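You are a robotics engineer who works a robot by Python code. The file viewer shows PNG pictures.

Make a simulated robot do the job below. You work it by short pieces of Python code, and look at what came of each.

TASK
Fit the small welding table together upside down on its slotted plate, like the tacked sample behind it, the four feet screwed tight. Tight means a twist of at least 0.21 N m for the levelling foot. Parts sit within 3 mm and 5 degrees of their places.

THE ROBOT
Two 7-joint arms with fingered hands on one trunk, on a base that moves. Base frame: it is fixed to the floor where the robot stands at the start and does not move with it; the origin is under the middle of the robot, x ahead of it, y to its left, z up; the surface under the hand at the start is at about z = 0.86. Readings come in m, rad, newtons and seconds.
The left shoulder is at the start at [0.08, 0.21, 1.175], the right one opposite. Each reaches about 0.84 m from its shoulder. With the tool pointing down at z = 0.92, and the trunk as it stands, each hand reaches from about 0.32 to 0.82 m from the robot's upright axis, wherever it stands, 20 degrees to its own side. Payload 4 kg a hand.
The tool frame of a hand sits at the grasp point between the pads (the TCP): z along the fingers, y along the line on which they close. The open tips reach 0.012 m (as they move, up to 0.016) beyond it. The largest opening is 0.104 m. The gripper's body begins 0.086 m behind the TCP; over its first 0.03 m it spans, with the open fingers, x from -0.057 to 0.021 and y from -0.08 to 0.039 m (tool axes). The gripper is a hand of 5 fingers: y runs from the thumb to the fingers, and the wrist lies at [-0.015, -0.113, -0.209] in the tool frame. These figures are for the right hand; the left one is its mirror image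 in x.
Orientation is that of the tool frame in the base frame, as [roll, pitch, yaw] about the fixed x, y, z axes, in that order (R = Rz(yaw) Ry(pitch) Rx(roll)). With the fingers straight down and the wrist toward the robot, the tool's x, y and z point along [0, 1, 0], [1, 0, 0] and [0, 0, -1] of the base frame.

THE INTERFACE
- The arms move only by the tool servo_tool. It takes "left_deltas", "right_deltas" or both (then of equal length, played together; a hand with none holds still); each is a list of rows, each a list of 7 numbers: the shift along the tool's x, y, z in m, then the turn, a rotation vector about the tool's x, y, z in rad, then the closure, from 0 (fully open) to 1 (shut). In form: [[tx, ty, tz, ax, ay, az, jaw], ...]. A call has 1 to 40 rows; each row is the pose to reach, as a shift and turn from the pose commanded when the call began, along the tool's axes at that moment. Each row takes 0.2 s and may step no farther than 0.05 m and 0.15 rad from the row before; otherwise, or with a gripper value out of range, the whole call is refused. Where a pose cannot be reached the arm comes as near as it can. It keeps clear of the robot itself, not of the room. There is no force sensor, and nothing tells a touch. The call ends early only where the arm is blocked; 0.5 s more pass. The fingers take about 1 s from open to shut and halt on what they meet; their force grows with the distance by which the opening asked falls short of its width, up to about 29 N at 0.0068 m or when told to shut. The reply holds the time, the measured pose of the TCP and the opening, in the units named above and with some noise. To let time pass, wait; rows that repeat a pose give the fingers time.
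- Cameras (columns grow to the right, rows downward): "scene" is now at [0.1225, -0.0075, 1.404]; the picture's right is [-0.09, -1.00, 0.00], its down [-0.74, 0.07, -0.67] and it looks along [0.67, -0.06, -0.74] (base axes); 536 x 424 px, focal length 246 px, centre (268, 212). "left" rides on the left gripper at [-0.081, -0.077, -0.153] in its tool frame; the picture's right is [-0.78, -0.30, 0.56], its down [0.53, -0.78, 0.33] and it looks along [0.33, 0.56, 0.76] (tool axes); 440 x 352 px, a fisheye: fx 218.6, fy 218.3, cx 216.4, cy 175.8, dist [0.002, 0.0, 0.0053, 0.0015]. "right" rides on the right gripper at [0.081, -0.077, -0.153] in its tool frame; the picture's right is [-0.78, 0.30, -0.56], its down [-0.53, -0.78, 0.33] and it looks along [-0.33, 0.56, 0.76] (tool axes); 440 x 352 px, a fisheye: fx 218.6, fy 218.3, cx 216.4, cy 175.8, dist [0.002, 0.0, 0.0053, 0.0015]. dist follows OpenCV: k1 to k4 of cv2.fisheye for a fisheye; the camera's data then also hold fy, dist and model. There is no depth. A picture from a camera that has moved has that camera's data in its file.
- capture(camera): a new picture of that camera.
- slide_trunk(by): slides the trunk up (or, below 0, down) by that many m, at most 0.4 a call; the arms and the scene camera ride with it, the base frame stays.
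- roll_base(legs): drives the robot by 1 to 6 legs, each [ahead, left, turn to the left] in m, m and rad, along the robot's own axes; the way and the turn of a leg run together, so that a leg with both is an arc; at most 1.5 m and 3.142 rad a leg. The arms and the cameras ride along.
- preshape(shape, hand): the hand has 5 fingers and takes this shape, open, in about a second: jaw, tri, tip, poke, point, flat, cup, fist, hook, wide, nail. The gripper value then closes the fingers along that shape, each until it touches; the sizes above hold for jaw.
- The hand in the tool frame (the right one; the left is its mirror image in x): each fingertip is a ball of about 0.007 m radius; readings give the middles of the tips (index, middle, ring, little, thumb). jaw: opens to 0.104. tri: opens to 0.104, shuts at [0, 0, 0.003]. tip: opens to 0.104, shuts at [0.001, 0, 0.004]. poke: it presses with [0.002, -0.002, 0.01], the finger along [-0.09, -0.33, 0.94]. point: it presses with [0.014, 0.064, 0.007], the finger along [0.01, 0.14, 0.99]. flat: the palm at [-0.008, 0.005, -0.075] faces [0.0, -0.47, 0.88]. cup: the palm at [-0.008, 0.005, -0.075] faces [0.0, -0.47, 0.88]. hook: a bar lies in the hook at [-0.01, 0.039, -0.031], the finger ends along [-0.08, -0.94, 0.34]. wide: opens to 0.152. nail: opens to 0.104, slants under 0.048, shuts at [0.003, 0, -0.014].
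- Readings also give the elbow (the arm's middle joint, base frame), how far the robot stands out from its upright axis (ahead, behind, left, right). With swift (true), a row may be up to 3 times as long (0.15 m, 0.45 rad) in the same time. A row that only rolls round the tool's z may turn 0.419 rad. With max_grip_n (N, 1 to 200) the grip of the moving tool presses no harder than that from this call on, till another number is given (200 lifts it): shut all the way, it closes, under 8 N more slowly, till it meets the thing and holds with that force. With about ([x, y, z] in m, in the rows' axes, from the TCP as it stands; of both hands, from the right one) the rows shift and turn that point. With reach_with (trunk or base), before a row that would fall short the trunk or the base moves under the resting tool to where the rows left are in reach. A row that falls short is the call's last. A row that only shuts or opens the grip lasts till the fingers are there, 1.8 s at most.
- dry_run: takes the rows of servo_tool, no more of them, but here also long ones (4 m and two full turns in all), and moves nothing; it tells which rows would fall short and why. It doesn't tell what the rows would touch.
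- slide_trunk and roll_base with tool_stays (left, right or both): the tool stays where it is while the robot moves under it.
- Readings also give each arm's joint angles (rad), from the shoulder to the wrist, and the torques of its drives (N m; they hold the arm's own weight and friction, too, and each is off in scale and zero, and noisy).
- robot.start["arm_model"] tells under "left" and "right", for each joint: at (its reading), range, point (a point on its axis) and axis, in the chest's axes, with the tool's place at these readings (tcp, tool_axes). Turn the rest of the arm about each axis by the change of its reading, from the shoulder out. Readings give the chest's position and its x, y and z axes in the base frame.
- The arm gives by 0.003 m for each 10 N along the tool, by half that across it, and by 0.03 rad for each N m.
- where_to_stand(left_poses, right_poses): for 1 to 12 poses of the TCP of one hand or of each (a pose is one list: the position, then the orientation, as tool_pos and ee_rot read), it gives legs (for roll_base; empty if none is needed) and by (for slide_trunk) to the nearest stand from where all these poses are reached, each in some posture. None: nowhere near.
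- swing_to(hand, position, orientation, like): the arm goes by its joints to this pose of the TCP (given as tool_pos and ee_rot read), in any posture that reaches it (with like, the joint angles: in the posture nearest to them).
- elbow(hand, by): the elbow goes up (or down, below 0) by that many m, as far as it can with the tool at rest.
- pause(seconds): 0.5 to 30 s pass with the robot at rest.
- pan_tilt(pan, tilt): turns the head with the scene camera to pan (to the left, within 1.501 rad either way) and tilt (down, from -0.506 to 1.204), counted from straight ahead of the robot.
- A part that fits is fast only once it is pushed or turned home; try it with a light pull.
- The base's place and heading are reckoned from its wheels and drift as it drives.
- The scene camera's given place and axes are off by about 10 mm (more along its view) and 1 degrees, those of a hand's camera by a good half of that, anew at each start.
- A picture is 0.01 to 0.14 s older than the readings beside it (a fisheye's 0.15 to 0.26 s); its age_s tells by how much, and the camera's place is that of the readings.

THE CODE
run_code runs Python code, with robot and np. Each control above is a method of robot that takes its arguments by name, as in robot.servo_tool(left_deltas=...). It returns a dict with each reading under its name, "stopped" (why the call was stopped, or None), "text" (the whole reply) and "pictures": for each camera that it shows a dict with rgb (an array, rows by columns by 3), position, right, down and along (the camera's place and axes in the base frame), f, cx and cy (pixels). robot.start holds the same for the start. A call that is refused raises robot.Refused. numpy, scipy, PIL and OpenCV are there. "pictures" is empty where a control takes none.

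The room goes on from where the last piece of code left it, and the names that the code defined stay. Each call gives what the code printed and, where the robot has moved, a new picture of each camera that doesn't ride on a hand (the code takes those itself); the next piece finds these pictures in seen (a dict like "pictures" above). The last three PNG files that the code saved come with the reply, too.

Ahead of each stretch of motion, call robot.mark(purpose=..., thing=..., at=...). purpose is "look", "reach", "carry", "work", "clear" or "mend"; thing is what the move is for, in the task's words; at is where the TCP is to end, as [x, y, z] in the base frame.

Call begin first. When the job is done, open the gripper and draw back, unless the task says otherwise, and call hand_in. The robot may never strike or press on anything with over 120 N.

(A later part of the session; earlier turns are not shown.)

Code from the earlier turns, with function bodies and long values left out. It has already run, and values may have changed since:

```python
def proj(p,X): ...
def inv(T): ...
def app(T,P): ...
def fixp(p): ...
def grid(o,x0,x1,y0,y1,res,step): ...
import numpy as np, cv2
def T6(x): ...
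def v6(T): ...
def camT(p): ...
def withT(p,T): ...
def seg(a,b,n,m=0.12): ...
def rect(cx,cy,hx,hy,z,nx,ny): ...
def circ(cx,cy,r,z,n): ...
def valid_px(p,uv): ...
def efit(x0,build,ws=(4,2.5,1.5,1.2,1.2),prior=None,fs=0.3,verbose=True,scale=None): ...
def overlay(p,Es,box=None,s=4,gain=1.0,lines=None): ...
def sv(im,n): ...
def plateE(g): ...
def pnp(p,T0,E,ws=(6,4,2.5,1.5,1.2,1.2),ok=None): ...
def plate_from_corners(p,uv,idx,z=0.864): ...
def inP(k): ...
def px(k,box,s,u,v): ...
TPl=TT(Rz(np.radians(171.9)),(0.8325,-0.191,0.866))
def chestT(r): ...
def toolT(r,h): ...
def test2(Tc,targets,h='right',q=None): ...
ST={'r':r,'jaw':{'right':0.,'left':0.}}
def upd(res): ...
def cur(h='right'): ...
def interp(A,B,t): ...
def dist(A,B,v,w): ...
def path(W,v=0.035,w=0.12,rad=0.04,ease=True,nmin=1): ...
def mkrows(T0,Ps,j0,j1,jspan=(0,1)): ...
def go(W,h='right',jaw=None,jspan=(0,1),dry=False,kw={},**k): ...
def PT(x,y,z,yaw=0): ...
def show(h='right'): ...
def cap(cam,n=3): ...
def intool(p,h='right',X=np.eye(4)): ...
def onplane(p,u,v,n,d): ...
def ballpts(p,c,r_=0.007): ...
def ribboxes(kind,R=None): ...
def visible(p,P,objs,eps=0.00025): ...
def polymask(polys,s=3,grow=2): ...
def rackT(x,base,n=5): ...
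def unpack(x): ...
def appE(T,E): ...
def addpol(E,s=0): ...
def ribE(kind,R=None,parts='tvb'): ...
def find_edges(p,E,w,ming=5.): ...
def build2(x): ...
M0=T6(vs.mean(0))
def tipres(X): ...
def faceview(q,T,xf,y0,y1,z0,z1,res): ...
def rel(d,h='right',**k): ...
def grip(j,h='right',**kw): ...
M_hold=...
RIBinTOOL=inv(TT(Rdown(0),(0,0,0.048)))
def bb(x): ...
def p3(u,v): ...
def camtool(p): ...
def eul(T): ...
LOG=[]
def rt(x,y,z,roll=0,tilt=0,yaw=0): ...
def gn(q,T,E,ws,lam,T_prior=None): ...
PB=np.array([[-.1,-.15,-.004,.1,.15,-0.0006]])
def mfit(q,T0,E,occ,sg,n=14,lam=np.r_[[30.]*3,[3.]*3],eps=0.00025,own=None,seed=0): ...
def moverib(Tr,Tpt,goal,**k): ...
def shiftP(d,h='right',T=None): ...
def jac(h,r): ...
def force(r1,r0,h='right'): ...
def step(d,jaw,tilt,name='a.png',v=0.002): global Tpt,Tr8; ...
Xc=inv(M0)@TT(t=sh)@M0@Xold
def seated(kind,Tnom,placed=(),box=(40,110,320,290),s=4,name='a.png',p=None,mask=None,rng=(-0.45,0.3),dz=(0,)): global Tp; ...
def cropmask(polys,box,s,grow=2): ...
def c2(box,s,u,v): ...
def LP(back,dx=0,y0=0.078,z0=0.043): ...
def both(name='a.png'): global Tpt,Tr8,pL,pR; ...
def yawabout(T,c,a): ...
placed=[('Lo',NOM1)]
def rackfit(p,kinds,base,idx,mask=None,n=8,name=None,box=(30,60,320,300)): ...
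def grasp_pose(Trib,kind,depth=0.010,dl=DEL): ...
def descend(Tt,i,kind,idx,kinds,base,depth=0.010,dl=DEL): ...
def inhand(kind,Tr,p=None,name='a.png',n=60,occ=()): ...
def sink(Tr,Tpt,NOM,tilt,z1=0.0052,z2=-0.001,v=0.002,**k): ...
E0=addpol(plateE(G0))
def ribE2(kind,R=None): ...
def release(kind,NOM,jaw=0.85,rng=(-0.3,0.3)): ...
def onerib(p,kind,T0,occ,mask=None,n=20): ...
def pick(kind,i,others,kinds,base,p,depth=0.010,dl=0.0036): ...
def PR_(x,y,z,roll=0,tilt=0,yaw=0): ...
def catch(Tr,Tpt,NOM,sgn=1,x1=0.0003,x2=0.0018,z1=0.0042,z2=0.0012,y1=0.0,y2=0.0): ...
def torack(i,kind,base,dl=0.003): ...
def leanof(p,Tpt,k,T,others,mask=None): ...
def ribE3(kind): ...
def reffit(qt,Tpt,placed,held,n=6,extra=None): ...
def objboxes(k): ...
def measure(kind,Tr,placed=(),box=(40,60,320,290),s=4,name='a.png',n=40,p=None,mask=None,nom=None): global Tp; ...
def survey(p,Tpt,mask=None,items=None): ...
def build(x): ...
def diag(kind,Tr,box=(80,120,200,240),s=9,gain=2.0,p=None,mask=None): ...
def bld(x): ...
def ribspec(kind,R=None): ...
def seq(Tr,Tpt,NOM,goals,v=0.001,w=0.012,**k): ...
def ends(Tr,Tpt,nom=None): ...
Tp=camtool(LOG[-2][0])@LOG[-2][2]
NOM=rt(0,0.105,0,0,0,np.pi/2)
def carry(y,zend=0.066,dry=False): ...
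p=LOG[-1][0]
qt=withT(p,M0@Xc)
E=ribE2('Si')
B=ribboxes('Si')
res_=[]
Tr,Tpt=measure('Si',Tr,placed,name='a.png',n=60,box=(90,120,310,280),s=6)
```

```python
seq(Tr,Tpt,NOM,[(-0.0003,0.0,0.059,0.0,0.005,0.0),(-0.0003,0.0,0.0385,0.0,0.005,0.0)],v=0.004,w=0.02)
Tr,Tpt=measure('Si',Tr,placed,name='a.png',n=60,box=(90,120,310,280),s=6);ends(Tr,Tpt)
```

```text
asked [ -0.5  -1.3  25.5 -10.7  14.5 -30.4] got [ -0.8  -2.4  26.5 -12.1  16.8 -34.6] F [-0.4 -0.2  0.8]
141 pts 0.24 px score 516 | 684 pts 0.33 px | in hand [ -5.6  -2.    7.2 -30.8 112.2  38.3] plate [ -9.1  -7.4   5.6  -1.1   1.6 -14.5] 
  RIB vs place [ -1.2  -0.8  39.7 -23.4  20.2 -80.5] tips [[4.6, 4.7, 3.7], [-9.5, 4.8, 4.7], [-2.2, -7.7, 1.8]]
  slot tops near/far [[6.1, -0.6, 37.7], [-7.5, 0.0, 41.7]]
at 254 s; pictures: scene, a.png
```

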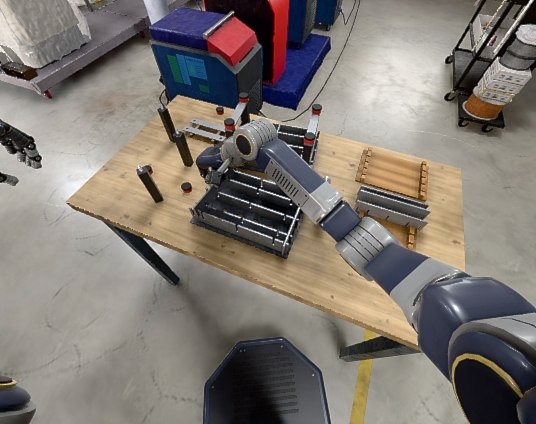

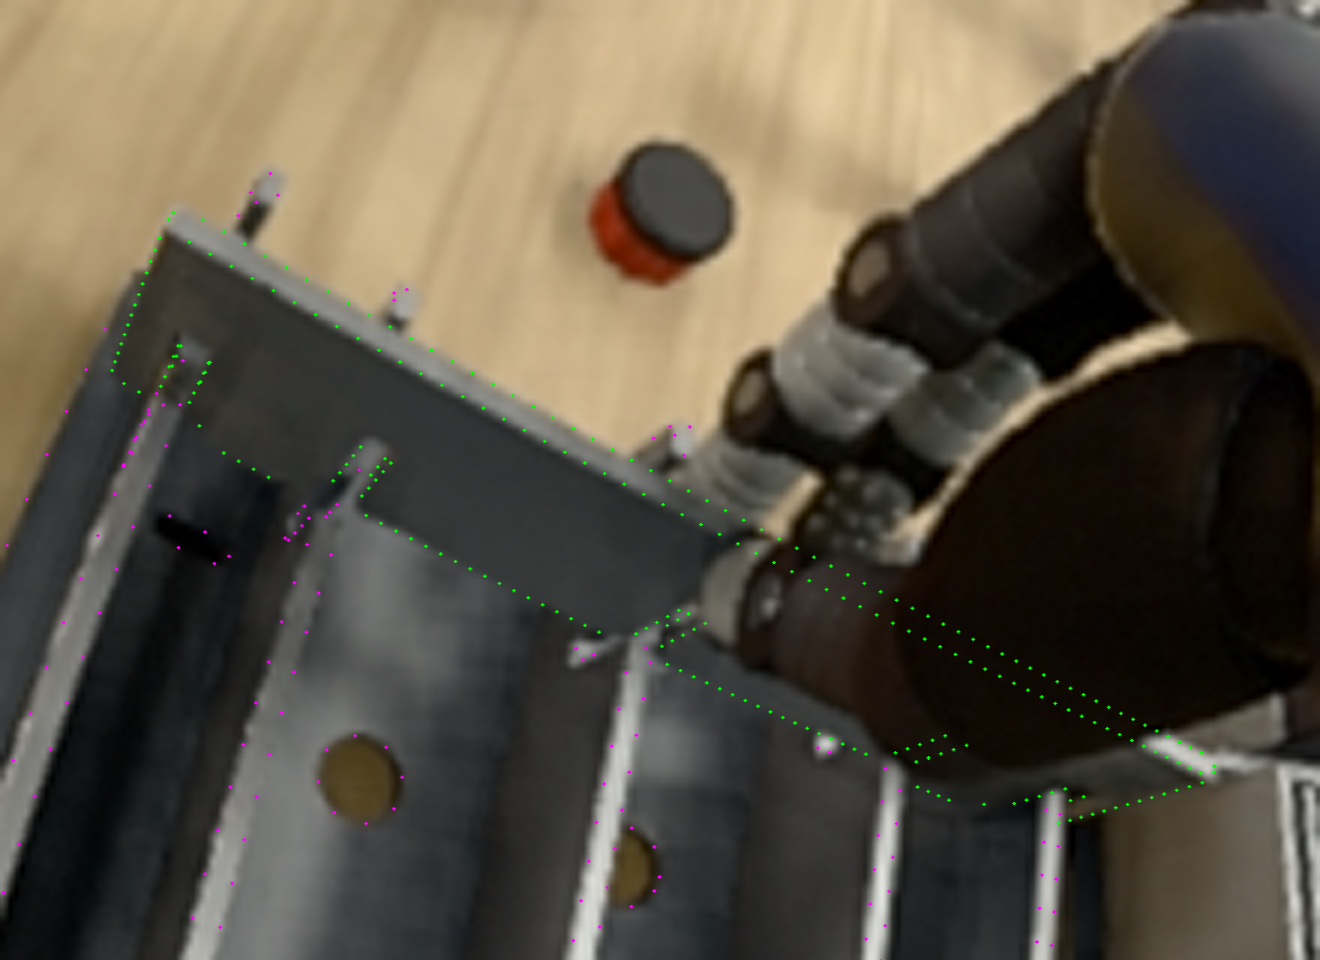

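```python
last=None
for p_,Tr_,Tpt_,k_ in LOG:
    r_=p_['r']
    if last==r_['time']: continue
    last=r_['time']
    print(k_,round(r_['time'],1),'inhand',eul(inv(RIBinTOOL)@Tr_),'z',round((inv(Tpt_)@Tr_)[2,3]*1000),(np.array(r_['right_fingertips'])[[0,1,4]]*1000).round(1).tolist())
print([k for k in ST['r'].keys()]);print(ST['r']['text'][:1500])
```

```text
5.3, 0.0], [-8.5, 6.6, -0.2], [0.5, -4.2, -0.5]]
Lo 93.1 inhand [ -13.9    5.5   16.3  -33.2 -234.4   68.4] z 6 [[8.9, 23.0, 4.4], [-8.4, 22.7, 4.5], [-0.3, -22.1, 3.0]]
Lo 97.6 inhand [ -4.   -0.7  13.  -68.1 156.6  42.7] z -1 [[8.9, 23.0, 4.4], [-8.4, 22.7, 4.5], [0.2, -24.9, 3.5]]
Lo 99.2 inhand [ -4.8  -1.2  12.7 -64.3  29.5  47.5] z -1 [[8.9, 23.0, 4.4], [-8.4, 22.7, 4.5], [0.2, -24.9, 3.5]]
Lo 100.7 inhand [ -5.8   0.1  13.7 -55.3  33.   50.7] z -1 [[8.9, 23.0, 4.4], [-8.4, 22.7, 4.5], [0.2, -24.9, 3.5]]
Lo 104.3 inhand [ -4.3  -0.7  13.  -68.3  16.5  44.7] z 0 [[8.9, 23.0, 4.4], [-8.4, 22.7, 4.5], [0.2, -24.9, 3.5]]
Li 118.4 inhand [ -4.3  -1.7  10.3  93.9  81.8 -18.4] z 13 [[8.2, 5.0, 5.3], [-8.8, 6.8, 3.5], [-0.2, -7.7, 2.0]]
Li 119.5 inhand [ -4.6  -0.   10.2 126.6  86.6  33.9] z 7 [[9.5, 3.9, 4.4], [-8.5, 5.7, 3.9], [-0.2, -7.7, 2.0]]
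Li 120.8 inhand [ -4.6  -0.   10.1 125.4  87.8  31.6] z 6 [[9.5, 3.9, 4.4], [-7.0, 4.7, 3.9], [0.9, -8.4, 2.1]]
Li 122.1 inhand [ -5.5   0.6  10.  120.4 100.7 -38.5] z 3 [[9.5, 3.9, 4.4], [-9.5, 4.6, 3.4], [0.3, -8.6, 3.3]]
Li 123.4 inhand [ -4.8   1.5   9.7 150.3  82.4 -56.8] z 6 [[8.8, 4.8, 3.9], [-9.5, 4.6, 3.4], [0.3, -8.6, 3.3]]
Li 124.7 inhand [ -3.7   2.9  10.  167.8  47.1 -56.1] z 5 [[9.8, 5.7, 4.1], [-9.5, 4.6, 3.4], [1.3, -8.4, 2.5]]
Li 126.2 inhand [ -4.1   2.6  10.3 163.6  61.9 -51.4] z 2 [[9.8, 5.7, 4.1], [-8.3, 6.1, 4.6], [0.8, -9.2, 2.9]]
Li 127.7 inhand [ -4.8   2.3  10.7 167.9  74.6 -47.1] z 0 [[8.1, 5.3, 4.2], [-8.3, 4.9, 4.3], [0.2, -8.1, 2.6]]
Li 129.6 inhand [ -5.    1.8  12.2 166.4  58.1 -46.8] z 0 [[7.7, 15.4, 3.9], [-8.1, 14.1, 3.8], [-0.8, -16.3, 2.6]]
Lo 144.8 inhand [ -0.7   3.9  -3.2 128.2  -8.6  55.7] z 10 [[7.9, 4.5, 3.8], [-8.7, 6.2, 4.3], [-0.4, -7.8, 3.4]]
Lo 145.9 inhand [ -0.8   4.2  -3.4 129.3  -7.9  63.6] z 6 [[8.6, 3.9, 4.2], [-7.6, 5.8, 2.8], [-1.3, -9.4, 3.3]]
Lo 147.5 inhand [ -0.7   3.2  -2.9 112.4 -19.8 111.2] z 5 [[7.8, 4.3, 3.5], [-9.7, 5.6, 3.0], [-1.3, -9.4, 3.3]]
Lo 149.0 inhand [  1.3   4.8  -3.  140.3 -59.6  94. ] z 5 [[7.8, 4.3, 3.5], [-9.6, 7.0, 2.9], [-1.3, -9.4, 3.3]]
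Lo 150.5 inhand [  0.8   4.9  -3.2 137.  -52.1  87.5] z 1 [[7.8, 4.3, 3.5], [-8.8, 6.1, 2.9], [-1.3, -9.4, 3.3]]
Lo 151.8 inhand [  0.9   4.9  -2.9 139.3 -52.9  83.6] z 0 [[7.8, 4.3, 3.5], [-8.8, 6.1, 2.9], [-1.3, -9.4, 3.3]]
Lo 153.6 inhand [  0.7   4.8  -0.9 143.7 -44.2  84.9] z 0 [[8.1, 14.7, 2.9], [-8.9, 14.0, 3.5], [0.3, -14.4, 3.4]]
Li 167.1 inhand [ -1.    1.6   9.1 116.4  13.9 -50.4] z 12 [[7.9, 7.3, 3.5], [-8.9, 5.8, 3.7], [-0.5, -6.9, 3.2]]
Li 168.4 inhand [ -0.8   1.4   9.3 112.1   6.4 -45. ] z 6 [[7.9, 7.3, 3.5], [-8.9, 5.8, 3.7], [-0.5, -6.9, 3.2]]
Li 170.0 inhand [ -1.    1.3   9.3 110.3  10.6 -47.4] z 1 [[7.9, 7.3, 3.5], [-8.9, 5.8, 3.7], [-0.5, -6.9, 3.2]]
Li 171.5 inhand [   4.3    1.1    9.7  113.4 -125.9  -46.9] z 0 [[7.9, 7.3, 3.5], [-8.9, 5.8, 3.7], [0.5, -7.9, 2.7]]
Li 174.2 inhand [   8.2    1.2   11.2  117.5 -203.9  -45.7] z 0 [[8.9, 10.4, 4.0], [-9.4, 10.5, 4.2], [0.8, -12.6, 3.9]]
Li 190.7 inhand [ -2.4   3.7  10.3 182.3  30.8  -7.7] z 12 [[9.1, 6.3, 3.5], [-7.5, 6.1, 3.7], [0.5, -8.5, 2.9]]
Li 191.8 inhand [ -2.4   4.4  10.3 200.1  30.4 -10.6] z 6 [[9.1, 6.3, 3.5], [-7.5, 6.1, 3.7], [0.5, -8.5, 2.9]]
Li 193.0 inhand [ -3.1   4.3  10.3 199.8  46.7  -8.1] z 2 [[9.1, 6.3, 3.5], [-7.5, 6.1, 3.7], [0.5, -8.5, 2.9]]
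Li 194.5 inhand [ -3.1   4.3  10.3 202.4  53.4  -9.9] z 0 [[9.1, 6.3, 3.5], [-9.5, 5.9, 4.1], [-0.4, -8.8, 3.3]]
Li 196.4 inhand [ -3.5   4.   12.  207.8  54.8  -9.4] z -1 [[8.6, 14.3, 4.4], [-8.6, 14.4, 3.8], [-0.1, -14.5, 2.7]]
So 210.3 inhand [ -4.2   1.8  -1.5  18.2  69.  -36. ] z 67 [[9.3, 7.4, 4.2], [-8.1, 7.5, 3.7], [0.9, -7.0, 2.8]]
So 211.6 inhand [-4.3  3.4 -2.6 33.9 77.7 -7.1] z 58 [[9.3, 7.4, 4.2], [-8.1, 7.5, 3.7], [0.9, -7.0, 2.8]]
So 213.4 inhand [ -5.3   3.3   0.1  40.   67.3 -36. ] z 43 [[9.3, 7.4, 4.2], [-7.7, 5.6, 4.3], [0.9, -7.0, 2.8]]
So 214.4 inhand [ -5.7   4.   -1.7  39.   97.9 -77. ] z 37 [[9.3, 7.4, 4.2], [-7.7, 5.6, 4.3], [0.9, -7.0, 2.8]]
So 215.6 inhand [ -6.    3.8  -1.5  38.   98.8 -78.7] z 36 [[9.3, 7.4, 4.2], [-7.7, 5.6, 4.3], [0.9, -7.7, 2.5]]
So 217.1 inhand [ -4.8   6.6  -1.1 100.2  88.8 -91.1] z 33 [[9.3, 7.4, 4.2], [-7.7, 5.6, 4.3], [0.0, -7.6, 2.0]]
So 218.5 inhand [  -5.2    9.5    1.8  165.5   66.5 -104.6] z 33 [[7.9, 6.5, 4.1], [-9.5, 5.6, 3.5], [0.3, -7.5, 3.3]]
So 220.1 inhand [  -4.3   12.8    2.5  242.8   59.9 -118.1] z 32 [[7.9, 6.5, 4.1], [-9.0, 5.4, 4.1], [-0.3, -7.4, 2.5]]
So 221.6 inhand [  -2.9   12.8    0.4  202.    52.3 -139.3] z 34 [[6.7, 5.7, 3.2], [-8.2, 5.2, 2.9], [0.9, -7.3, 2.3]]
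So 222.7 inhand [  -3.9   14.2    0.9  221.1   69.1 -139.9] z 40 [[6.7, 5.7, 3.2], [-8.2, 5.2, 2.9], [0.9, -7.3, 2.3]]
So 223.7 inhand [ -5.8  15.7   0.8 241.2  81.9 -51.6] z 38 [[11.4, 4.6, 4.3], [-8.0, 5.0, 3.8], [1.0, -7.7, 3.0]]
So 224.6 inhand [ -6.1  16.3   1.1 263.1  80.7 -13.2] z 37 [[11.4, 4.6, 4.3], [-8.0, 5.6, 3.5], [1.0, -7.7, 3.0]]
So 225.9 inhand [ -6.1  16.    0.  261.3  84.2 -12.7] z 38 [[11.4, 4.6, 4.3], [-8.0, 5.6, 3.5], [1.0, -7.7, 3.0]]
So 227.6 inhand [ -5.6  17.7  -0.6 298.1  95.2 -26.6] z 31 [[9.7, 4.8, 4.1], [-8.0, 5.6, 3.5], [1.7, -6.7, 2.4]]
So 228.5 inhand [ -4.5  17.4  -0.2 305.4  78.7 -45. ] z 32 [[7.5, 6.3, 2.9], [-8.0, 5.6, 3.5], [0.1, -6.5, 2.8]]
So 229.7 inhand [ -5.2  15.2   0.5 263.2  72.5 -34.8] z 33 [[7.7, 5.8, 4.0], [-8.0, 5.6, 3.5], [0.1, -6.5, 2.8]]
So 231.2 inhand [ -7.   15.3   0.4 263.9 107.4 -28.2] z 32 [[8.2, 6.7, 3.1], [-8.0, 5.6, 3.5], [0.1, -6.5, 2.8]]
So 232.6 inhand [ -6.5  15.6  -0.2 254.2 102.6 -27.3] z 27 [[7.9, 4.5, 3.4], [-6.7, 6.5, 4.0], [0.1, -6.5, 2.8]]
So 234.6 inhand [ -7.8  15.6   0.3 281.6 123.6 -23. ] z 14 [[8.8, 5.3, 3.8], [-9.5, 4.7, 3.8], [1.0, -6.4, 2.2]]
So 237.7 inhand [ -9.3  16.5  -4.3 281.8 120.7 -16.6] z -1 [[9.2, 12.5, 4.1], [-9.0, 14.1, 4.0], [-0.8, -14.3, 2.6]]
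Si 250.4 inhand [ -11.8   -2.9   25.  -295.6   53.4    5.4] z 81 [[5.2, 4.2, 3.2], [-7.1, 6.0, 3.9], [-4.4, -8.2, 2.3]]
Si 251.9 inhand [ -4.8  -1.1   6.6   3.5  95.6 117.1] z 64 [[8.0, 4.1, 3.7], [-9.8, 7.0, 4.0], [-2.1, -8.8, 2.5]]
Si 254.0 inhand [ -5.6  -2.    7.2 -30.8 112.2  38.3] z 40 [[4.6, 4.7, 3.7], [-9.5, 4.8, 4.7], [-2.2, -7.7, 1.8]]
['stopped', 'text', 'time', 'left_tool_pos', 'left_ee_rot', 'left_gripper_width', 'left_shape', 'left_fingertips', 'left_joint angles', 'left_joint torques', 'left_elbow', 'right_tool_pos', 'right_ee_rot', 'right_gripper_width', 'right_shape', 'right_fingertips', 'right_joint angles', 'right_joint torques', 'right_elbow', "right joints allow a turn about the tool's z of", 'trunk travel left (down, up)', 'robot x, y, heading', 'stands out', 'chest position', 'chest axes', 'head pan, tilt', 'pictures']
time: 254.0
left_tool_pos: [1.0234, -0.5529, 1.1374]
left_ee_rot: [-3.139, 0.002, -1.713]
left_gripper_width: 0.0308
left_shape: jaw
left_fingertips: [[-0.0059, 0.0208, 0.0046], [0.0106, 0.0212, 0.0045], [0.0283, 0.0227, 0.0002], [0.0427, 0.0244, -0.0119], [-0.0003, -0.0222, 0.0015]]
left_joint angles: [1.339, 1.278, -0.946, 1.541, 1.485, -1.571, -0.412]
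left_joint torques: [0.61, 12.69, 4.89, 1.65, 0.34, 0.63, 0.08]
left_elbow: [1.3728, -0.5115, 1.1778]
right_tool_pos: [0.8241, -0.2878, 0.9503]
right_ee_rot: [3.051, -0.012, -0.271]
right_gripper_width: 0.0
right_shape: tri
right_fingertips: [[0.0046, 0.0047, 0.0037], [-0.0095, 0.0048, 0.0047], [-0.0255, -0.0049, -0.0646], [-0.0375, -0.005, -0.0709], [-0.0022, -0.0077, 0.0018]]
right_joint angles: [-0.019, 0.82, -0.719, 1.18, 0.717, -1.11, -0.269]
right_joint torques: [0.68, 14.05, 1.18, 7.38, 0.34, 1.33, 0.05]
right_elbow: [0.9824, 0.0992, 1.0577]
right joints allow a turn about the tool's z of: [2.269, -1.222]
trunk travel left (down, up): [-0.65, 0.19]
robot x, y, heading: [1.326, -0.009, -2.796]
stands out: [0.628, 0.27, 0.55, 0.289]
chest position: [1.3244, -0.0115, 1.2744]
chest axes: [[-0.9398, -0.3418, -0.0029], [0.3418, -0.9398, -0.0015], [-0.0022, -0.0024, 1.0]]
head pan, tilt: [-0.099, 0.979]
at 254 s; pictures: none, as the robot has not moved
```

```python
seq(Tr,Tpt,NOM,[(-0.0003,0.0,0.0385,0.0,0.005,0.0)],v=0.002,w=0.03,kw=dict(max_grip_n=12))
Tr,Tpt=measure('Si',Tr,placed,name='a.png',n=60,box=(90,120,310,280),s=6);ends(Tr,Tpt)
```

```text
asked [ -0.    0.    1.2 -13.7  31.2 -78. ] got [  0.9   0.4   1.   -4.3  33.3 -78.1] F [-1.7 -0.4  0.2]
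149 pts 0.19 px score 579 | 585 pts 0.34 px | in hand [ -5.2  -1.2   8.2 -72.1  83.2 -36.7] plate [ -8.5  -7.8   2.1  -0.7  -5.8 -13.2] 
  RIB vs place [ -0.3   0.4  41.4 -26.1 -13.3 -80.2] tips [[8.7, 5.5, 3.8], [-7.6, 5.1, 2.4], [0.8, -8.5, 2.9]]
  slot tops near/far [[6.3, 0.7, 39.2], [-7.3, 1.3, 43.6]]
at 256 s; pictures: scene, a.png
```

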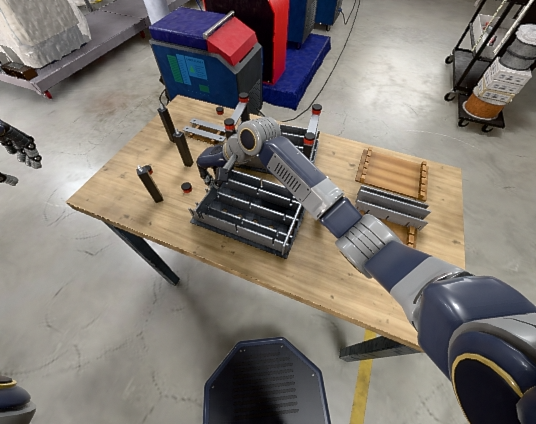

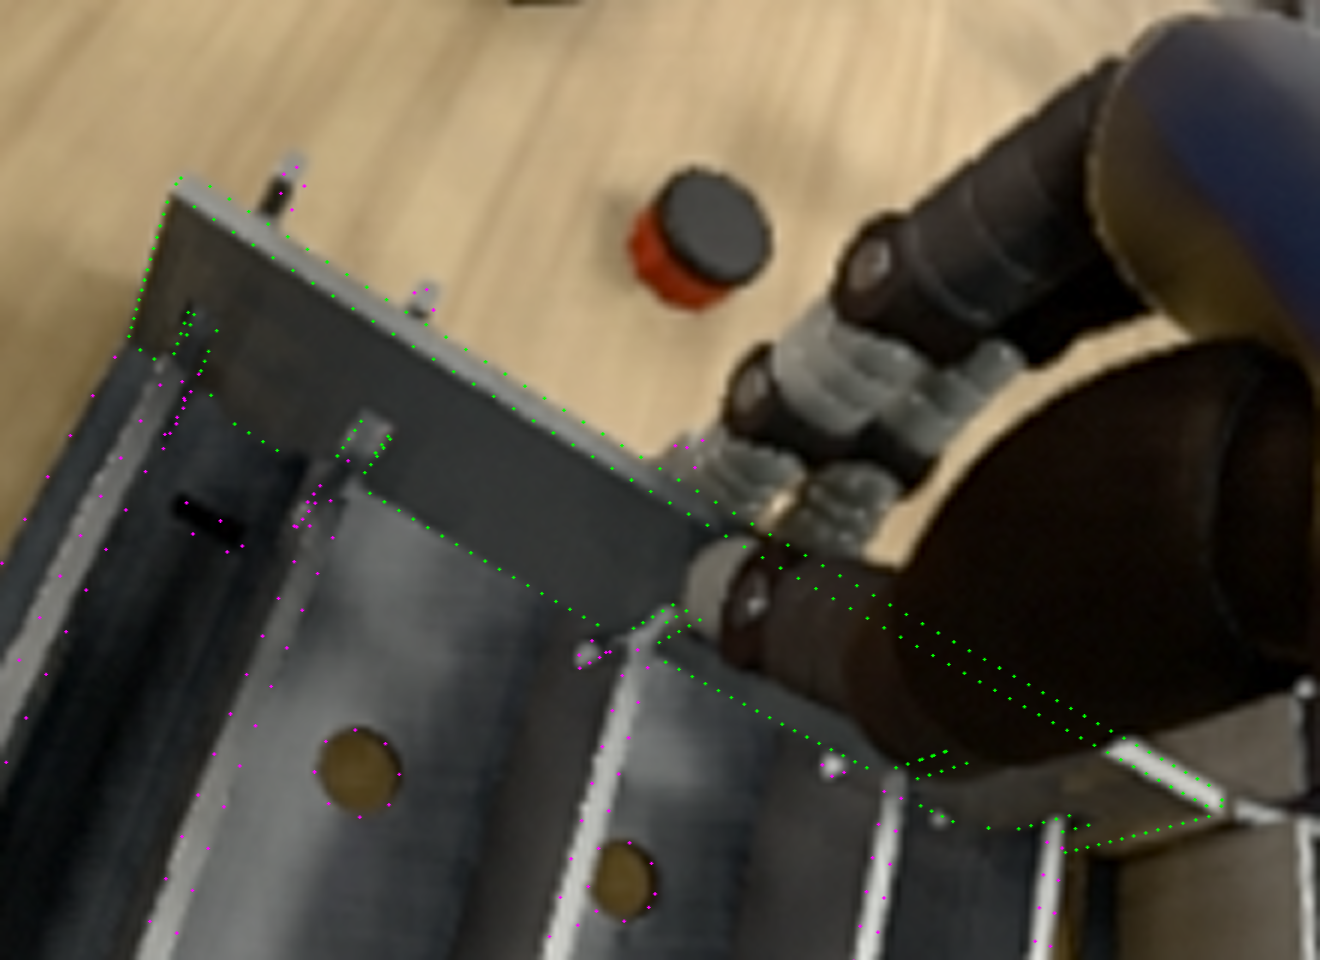

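```python
def diag(kind,Tr,box=(80,120,200,240),s=9,gain=2.0,p=None,mask=None,Tq=None):
    p=p or cap('right',8);p['mask']=M_hold if mask is None else mask;qt=withT(p,M0@Xc);Tpt=inv(camtool(p))@Tp;B=ribboxes(kind)
    if Tq is None:
        Tq,v_,s_=mfit(qt,Tpt,E0,[(Tr,B)]+[(Tpt@T,objboxes(k)) for k,T in placed],np.r_[[0.002]*3,[0.004]*3],n=16,eps=-0.002,lam=np.r_[[30.]*3,[30.]*3])
        print(s_,eul(inv(TPl)@camtool(p)@Tq),'rib',eul(inv(Tq@NOM)@Tr))
    Ts=[]
    for k,T in placed:
        E=ribE2(k);v=visible(qt,appE(Tq@T,E),[(Tq@T2,objboxes(k2)) for k2,T2 in placed]+[(Tr,B),(Tq,PB)]);best=None
        for t in (-0.06,-0.03,0,0.03,0.06):
            c=gn(qt,Tq@T@rt(0,0,0,0,t,0),E[v],(2,1.5,1.2),np.r_[600.,600,600,100,3,100])
            if best is None or c[1]>best[1]:best=c
        c=best;print(' ',k,(T[:2,3]*1000).round(1),eul(inv(Tq@T)@c[0]),c[2],round(c[3],2));Ts.append((k,c[0]))
    sv(overlay(qt,[],box,s,gain=gain),'a.png')
    E=np.vstack([appE(T,ribE2(k)) for k,T in Ts]+[appE(Tq,addpol(E0))]);v=visible(qt,E,[(T2,objboxes(k2)) for k2,T2 in Ts]+[(Tr,B),(Tq,PB)])
    E2=appE(Tr,ribE2(kind));v2=visible(qt,E2,[(Tr,B)])
    sv(overlay(qt,[E2[v2],E[v]],box,s,gain=gain),'b.png');return Tq
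Tq=diag('Si',Tr,box=(20,130,300,352),s=5,gain=1.6)
```

```text
128 pts 0.18 px score 507 [ -8.5  -7.8   4.3  -4.9  -1.  -15.1] rib [ -0.4   0.8  39.6 -30.5 -17.9 -78.5]
  Lo [-84.9  -0.4] [ -0.5   0.    0.6   1.6 -17.4   2. ] 140 0.29
  Li [55.2 -0.4] [ -0.3   0.1  -0.5   0.1 -12.1  -0.7] 107 0.24
  Lo [85.3  0.2] [ -0.2  -0.4  -0.2   0.4 -31.5  -0.5] 95 0.22
  Li [-55.4  -0.4] [-0.1  0.1  0.2  0.6 -8.7  1.6] 143 0.19
  Li [0.4 0. ] [ -0.6  -0.2  -0.2  -0.1 -11.7   1.1] 153 0.21
  So [  -0.  -135.4] [  0.   0.   0.   0. -60.  -0.] 0 9
at 256 s; pictures: a.png, b.png
```

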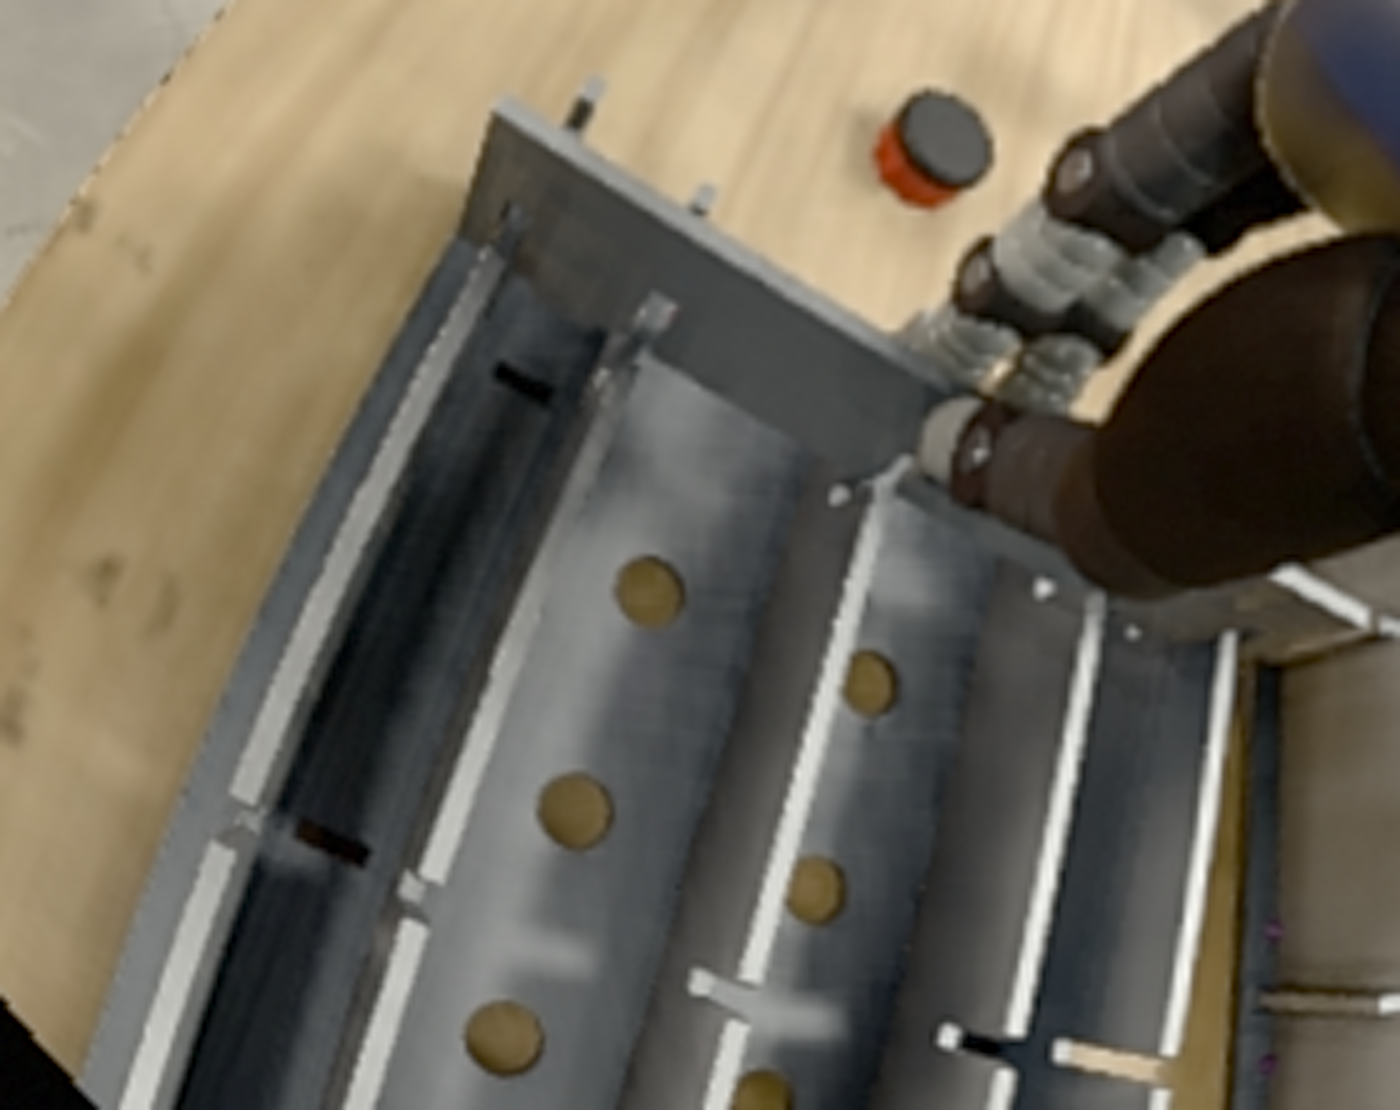

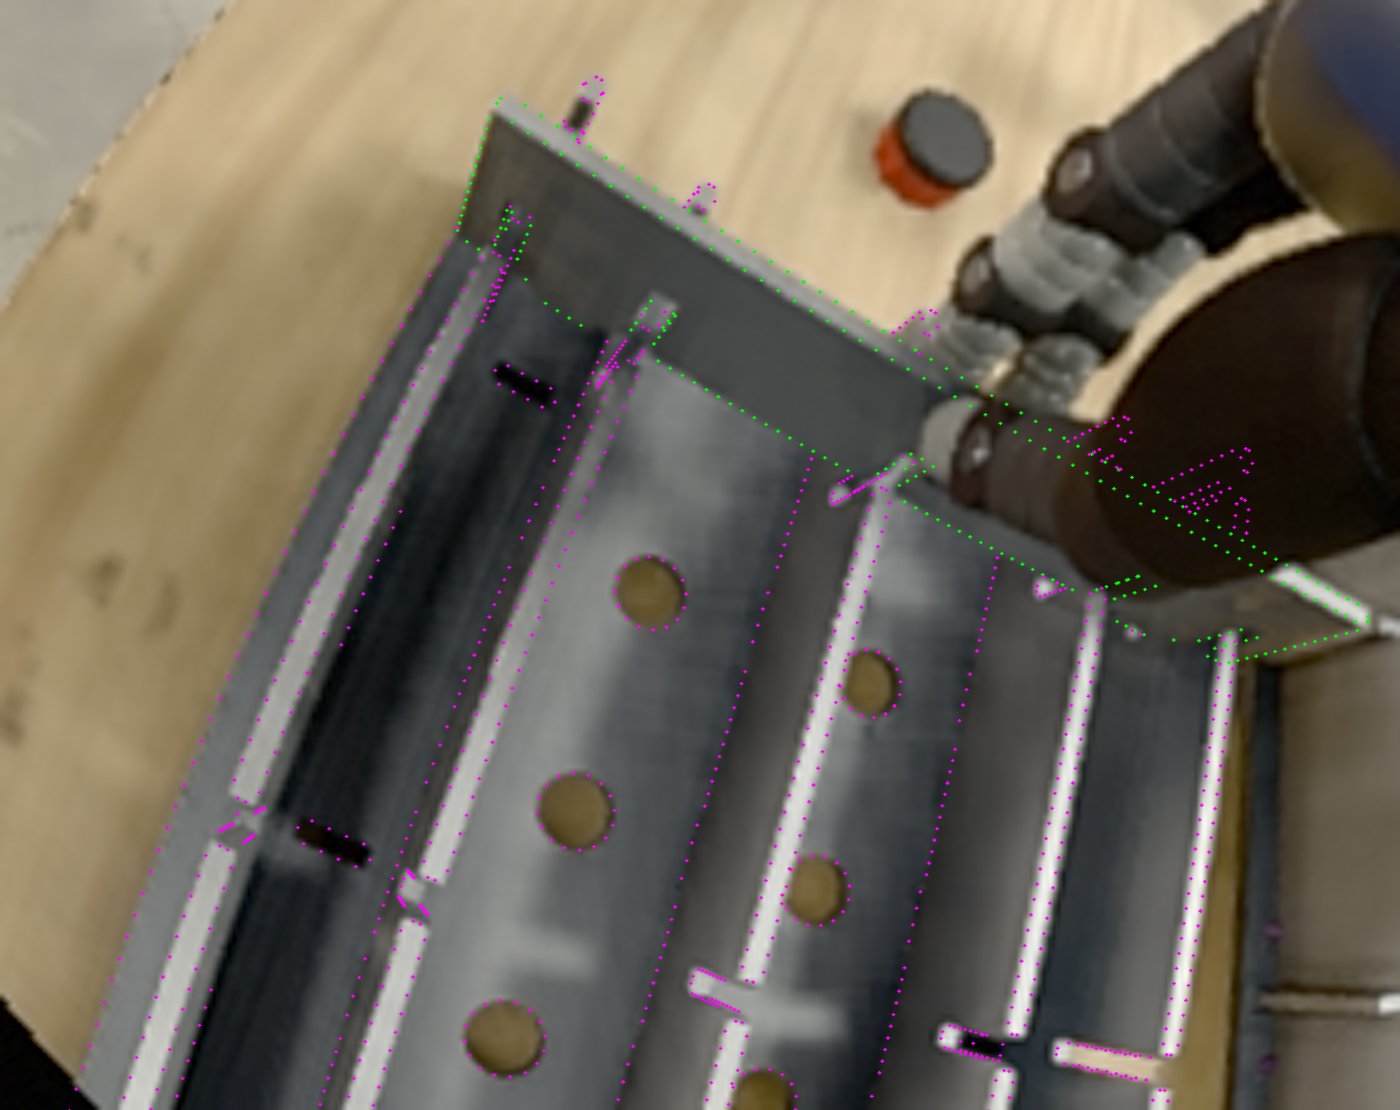

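```python
seq(Tr,Tq,NOM,[(-0.0004,-0.0019,0.0400,-0.043,-0.01,-0.070)],v=0.0015,w=0.03)
Tr,Tpt=measure('Si',Tr,placed,name='a.png',n=80,box=(90,120,310,280),s=6);ends(Tr,Tpt)
```

```text
asked [ -2.2   0.5  -0.4   8.7 -11.2  -9. ] got [ -1.4   1.4  -0.2  -3.7 -11.2  -9.1] F [ 0.4  0.3 -1. ]
143 pts 0.25 px score 559 | 672 pts 0.37 px | in hand [ -5.9  -1.1   7.8 -71.1 102.4 -33.8] plate [-7.5 -6.7  5.5 -4.1 -7.  -5.8] 
  RIB vs place [ -0.5  -0.6  38.6 -31.9   1.7 -74.4] tips [[8.7, 5.5, 3.8], [-7.1, 5.2, 3.2], [0.8, -8.5, 2.9]]
  slot tops near/far [[6.0, -0.2, 35.9], [-6.7, 0.4, 41.3]]
at 257 s; pictures: scene, a.png
```

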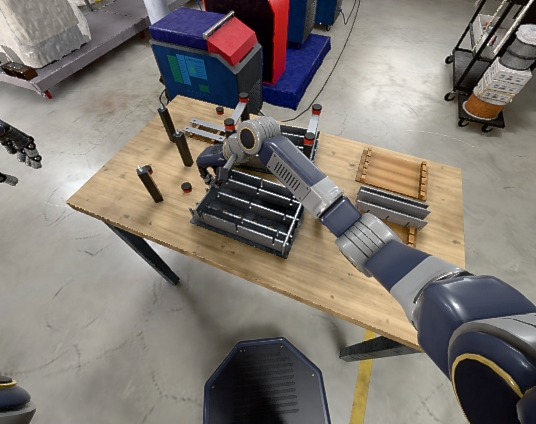

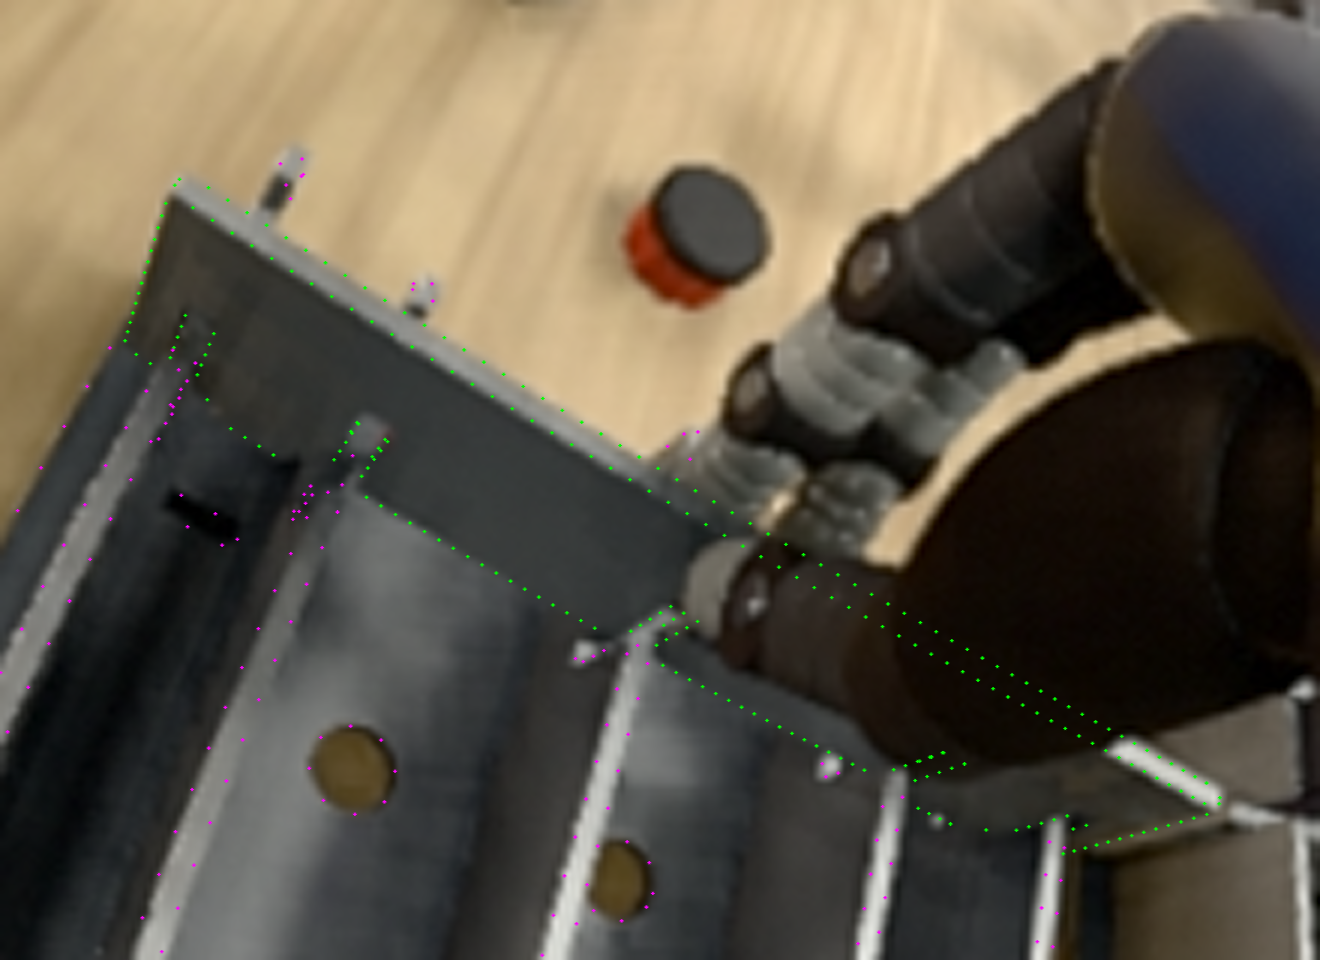

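```python
def jfit(qt,T0,held,Tprior=None,ws=(3,2,1.5,1.2,1.2),X0=None,rmax=205):
    """plate pose with the small play of every placed rib"""
    obs=[(j,k,T) for j,(k,T) in enumerate(placed) if k[0] in 'LS'];n=len(obs)
    X=np.zeros((n,4)) if X0 is None else X0.copy();T=T0.copy();Tprior=T0 if Tprior is None else Tprior
    D=lambda x:rt(x[0],x[1],0,0,x[2],x[3])
    sg=np.array([[0.0003,0.0003,0.02,0.002] if k[0]=='L' else [0.0003,0.0003,0.01,0.003] for _,k,_ in obs])
    ob=[(T@Tk,objboxes(k)) for k,Tk in placed];EP=addpol(E0)
    def sel(Ew,eps,hb=()):
        uv=proj(qt,Ew[:,:3]);return visible(qt,Ew,held,eps=-0.0015)&visible(qt,Ew,ob+list(hb),eps=eps)&(np.hypot(uv[:,0]-qt['cx'],uv[:,1]-qt['cy'])<rmax)&valid_px(qt,uv)
    Es=[EP[sel(appE(T,EP),-0.0012)]]
    for _,k,Tk in obs:
        E=ribE2(k);Es.append(E[sel(appE(T@Tk,E),0.00025,[(T,PB)])])
    def world(T,X,i,P): return app(T if i==0 else T@obs[i-1][2]@D(X[i-1]),P)
    lam=np.r_[[0.3/0.003]*3,[0.3/0.004]*3]
    for w in ws:
        M=[]
        for i,E in enumerate(Es):
            if len(E)==0: M.append(None);continue
            m,nn,ok,g=find_edges(qt,appE(T if i==0 else T@obs[i-1][2]@D(X[i-1]),E),w);M.append((E[ok,:3],m[ok],nn[ok],g[ok]) if ok.any() else None)
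        for it in range(3):
            H=np.zeros((6+4*n,6+4*n));b=np.zeros(6+4*n);es=[];sc=0
            for i,m_ in enumerate(M):
                if m_ is None: continue
                P,m,nn,g=m_;u0=proj(qt,world(T,X,i,P));e=((u0-m)*nn).sum(1);J=np.zeros((len(P),6+4*n))
                for a in range(6):J[:,a]=((proj(qt,world(T@T6(np.eye(6)[a]*1e-5),X,i,P))-u0)*nn).sum(1)/1e-5
                if i:
                    for a in range(4):
                        X2=X.copy();X2[i-1,a]+=1e-5;J[:,6+4*(i-1)+a]=((proj(qt,world(T,X2,i,P))-u0)*nn).sum(1)/1e-5
                wt=np.minimum(1,g/25)/(1+(e/max(0.3,w/4))**2)*0.5
                H+=J.T@(J*wt[:,None]);b+=J.T@(wt*e);es.append(e);sc+=(np.sqrt(np.minimum(g,40))*np.exp(-0.5*(e/0.4)**2)).sum()
            L2=np.r_[lam,(0.3/sg).ravel()]**2;x0=np.r_[v6(inv(Tprior)@T),X.ravel()]
            d=-np.linalg.solve(H+np.diag(L2),b+L2*x0);T=T@T6(d[:6]);X=X+d[6:].reshape(n,4)
    e=np.concatenate(es)
    Ev=np.vstack([appE(T if i==0 else T@obs[i-1][2]@D(X[i-1]),E) for i,E in enumerate(Es) if len(E)])
    return T,X,sc,'%d pts %.2f px'%(len(e),1.48*np.median(np.abs(e))),Ev
def measure(kind,Tr,placed_=None,box=(90,120,310,280),s=6,name='a.png',n=40,p=None,mask=None,nom=None):
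    global Tp
    p=p or cap('right');p['mask']=M_hold if mask is None else mask;qt=withT(p,M0@Xc);E=ribE2(kind);B=ribboxes(kind)
    T0=inv(camtool(p))@Tp;Tpr=T0.copy();Tpr[:3,:3]=(inv(camtool(p))@TPl@rt(0,0,0,0.001,0.002,-0.0135))[:3,:3]
    objs=lambda T:[(T@Tk,objboxes(k)) for k,Tk in placed]
    Ta,_,_=reffit(qt,T0,placed,[(Tr,B)],n=8)
    Tb,_,_=mfit(qt,Tpr,E0,[(Tr,B)]+objs(Tpr),np.r_[[0.002]*3,[0.004]*3],n=8,eps=-0.002,lam=np.r_[[30.]*3,[30.]*3])
    Tr,vis,s1=mfit(qt,Tr,E,[(Ta,PB)]+objs(Ta),np.r_[[0.0015]*3,0.02,0.04,0.015],n=n,own=B)
    c=max([jfit(qt,T_,[(Tr,B)],Tpr) for T_ in (Ta,Tb)],key=lambda c:c[2]);Tpt=c[0]
    Tp=camtool(p)@Tpt;nom=NOM if nom is None else nom
    print(s1,'|',c[3],'| in hand',eul(inv(RIBinTOOL)@Tr),'plate',eul(inv(TPl)@Tp),'\n  RIB vs place',eul(inv(Tpt@nom)@Tr),'tips',(np.array(p['r']['right_fingertips'])[[0,1,4]]*1000).round(1).tolist())
    ob=[(k,T@rt(x[0],x[1],0,0,x[2],x[3])) for (k,T),x in zip([a for a in placed if a[0][0] in 'LS'],c[1])]
    L_=sorted([(T[0,3],app(T,np.array([0,nom[1,3],0.044]))) for k,T in ob if k[0]=='L'],key=lambda a:a[0])
    print('  long ribs at the crossing (toward me, left):',[(round(-(P[0]-x0)*1000,1),round((P[1]-nom[1,3])*1000,1)) for (_,P),x0 in zip(L_,(-.085,-.055,0,.055,.085))])
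    if name: sv(overlay(qt,[appE(Tr,E)[vis],c[4][::2]],box,s,gain=1.3),name)
    LOG.append((p,Tr,Tpt,kind));ends(Tr,Tpt,nom)
    return Tr,Tpt
_L=list(LOG[-4:])
for e in _L:
    Tp=camtool(e[0])@e[2];Tr,Tpt=measure('Si',e[1],p=e[0],n=10)
```

```text
145 pts 0.30 px score 503 | 804 pts 0.20 px | in hand [ -4.8  -1.1   6.6   3.2  95.6 117.1] plate [ -7.3  -6.    4.8  -0.4   4.7 -13.4] 
  RIB vs place [ -1.5   0.5  63.3 -14.7  16.9 -31.1] tips [[8.0, 4.1, 3.7], [-9.8, 7.0, 4.0], [-2.1, -8.8, 2.5]]
  long ribs at the crossing (toward me, left): [(np.float64(-0.2), np.float64(-0.3)), (np.float64(0.8), np.float64(-0.1)), (np.float64(0.2), np.float64(-0.1)), (np.float64(0.1), np.float64(-0.2)), (np.float64(-0.0), np.float64(0.1))]
  slot tops near/far [[1.6, 0.7, 62.0], [-3.7, 0.8, 64.5]]
137 pts 0.24 px score 506 | 738 pts 0.24 px | in hand [ -5.5  -2.1   7.1 -32.5 112.9  37.5] plate [ -9.   -7.4   5.8  -0.3   4.3 -14.1] 
  RIB vs place [ -1.1  -0.7  39.4 -27.7  21.5 -81.8] tips [[4.6, 4.7, 3.7], [-9.5, 4.8, 4.7], [-2.2, -7.7, 1.8]]
  long ribs at the crossing (toward me, left): [(np.float64(0.3), np.float64(-0.2)), (np.float64(0.6), np.float64(-0.2)), (np.float64(0.0), np.float64(-0.1)), (np.float64(-0.1), np.float64(-0.2)), (np.float64(-0.1), np.float64(0.0))]
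  slot tops near/far [[6.4, -0.5, 37.0], [-7.5, 0.2, 41.8]]
150 pts 0.20 px score 581 | 686 pts 0.22 px | in hand [ -5.2  -1.2   8.1 -73.2  83.3 -37.3] plate [ -8.5  -7.8   3.8  -1.2   2.9 -14.2] 
  RIB vs place [ -0.3   0.9  39.7 -35.8 -14.4 -79.9] tips [[8.7, 5.5, 3.8], [-7.6, 5.1, 2.4], [0.8, -8.5, 2.9]]
  long ribs at the crossing (toward me, left): [(np.float64(1.5), np.float64(-0.3)), (np.float64(1.1), np.float64(-0.2)), (np.float64(0.9), np.float64(-0.1)), (np.float64(0.7), np.float64(-0.3)), (np.float64(1.1), np.float64(-0.1))]
  slot tops near/far [[6.2, 1.4, 36.6], [-7.3, 2.0, 42.7]]
141 pts 0.24 px score 554 | 691 pts 0.22 px | in hand [ -5.9  -1.1   7.9 -69.3 102.1 -32.8] plate [-7.4 -6.7  5.8 -2.6  4.2 -5.7] 
  RIB vs place [ -0.5  -0.1  38.2 -41.5   2.  -73.4] tips [[8.7, 5.5, 3.8], [-7.1, 5.2, 3.2], [0.8, -8.5, 2.9]]
  long ribs at the crossing (toward me, left): [(np.float64(0.8), np.float64(-0.3)), (np.float64(0.6), np.float64(-0.3)), (np.float64(0.4), np.float64(-0.0)), (np.float64(0.1), np.float64(-0.3)), (np.float64(0.4), np.float64(-0.0))]
  slot tops near/far [[5.9, 0.6, 34.7], [-6.6, 1.2, 41.7]]
at 257 s; pictures: a.png
```

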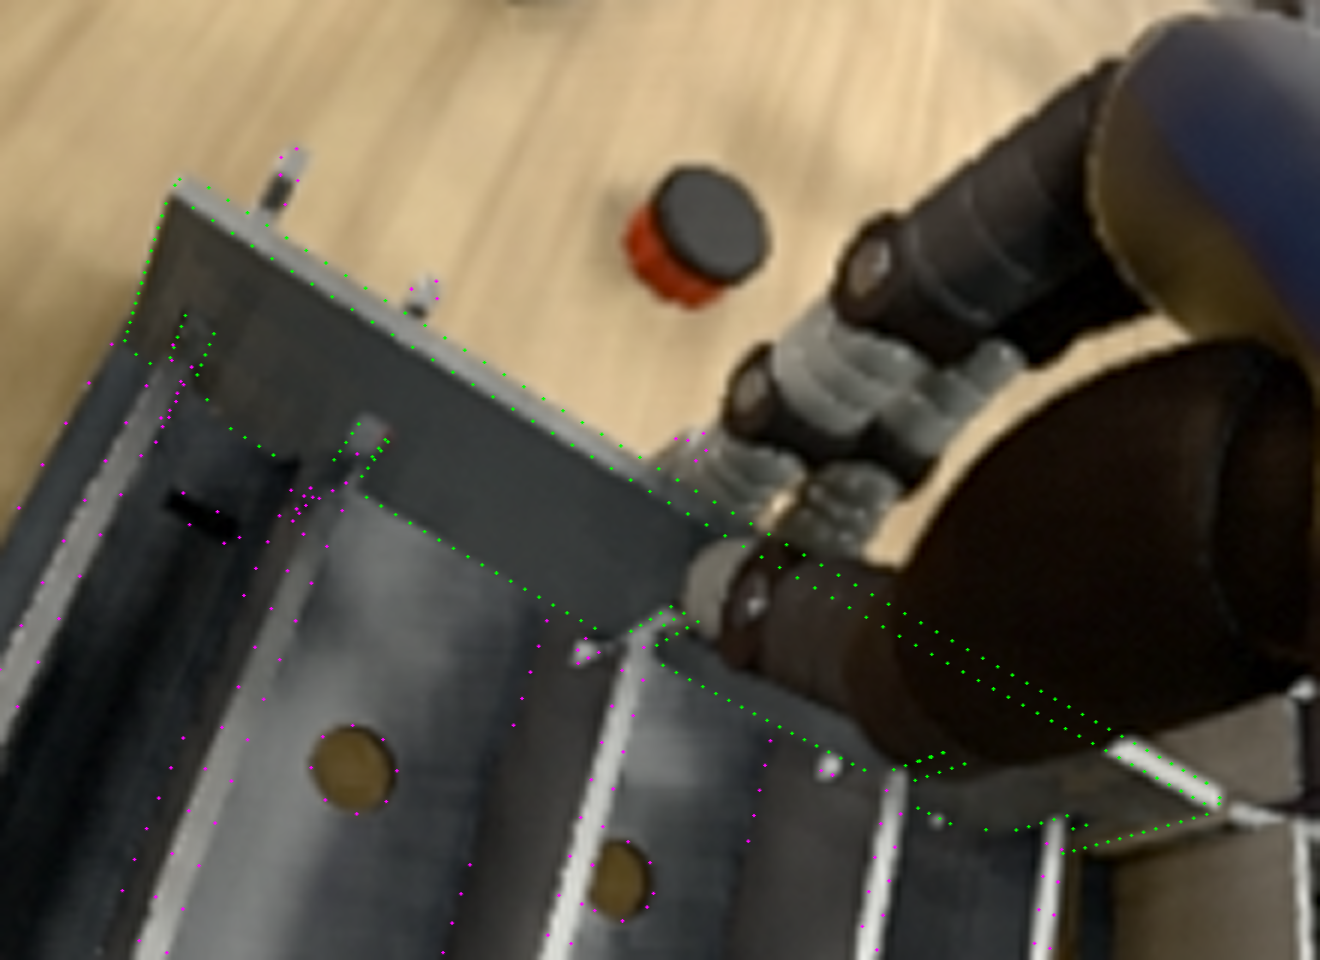

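```python
seq(Tr,Tpt,NOM,[(-0.0004,0.0,0.0385,-0.004,0.003,-0.055),(-0.0003,0.0,0.038,0.0,0.003,0.0)],v=0.0015,w=0.025)
Tr,Tpt=measure('Si',Tr,n=60)
```

```text
asked [ -1.5   0.2   0.2   1.   48.8 -68.8] got [ -1.7  -1.3   0.5   6.7  45.  -68.1] F [ 0.5 -2.2  2.1]
138 pts 0.15 px score 579 | 712 pts 0.21 px | in hand [ -4.5   1.4   7.9 -18.4  69.9 -43.8] plate [ -7.6  -8.1   5.1  -2.8   2.5 -14.1] 
  RIB vs place [  0.7   1.9  38.2  48.  -22.9  -2.1] tips [[8.7, 5.5, 3.8], [-7.1, 5.2, 3.2], [0.8, -8.5, 2.9]]
  long ribs at the crossing (toward me, left): [(np.float64(0.1), np.float64(-0.1)), (np.float64(0.5), np.float64(-0.1)), (np.float64(0.2), np.float64(0.0)), (np.float64(0.1), np.float64(-0.2)), (np.float64(0.1), np.float64(-0.0))]
  slot tops near/far [[0.4, 0.8, 42.2], [0.0, 1.0, 34.1]]
at 259 s; pictures: scene, a.png
```

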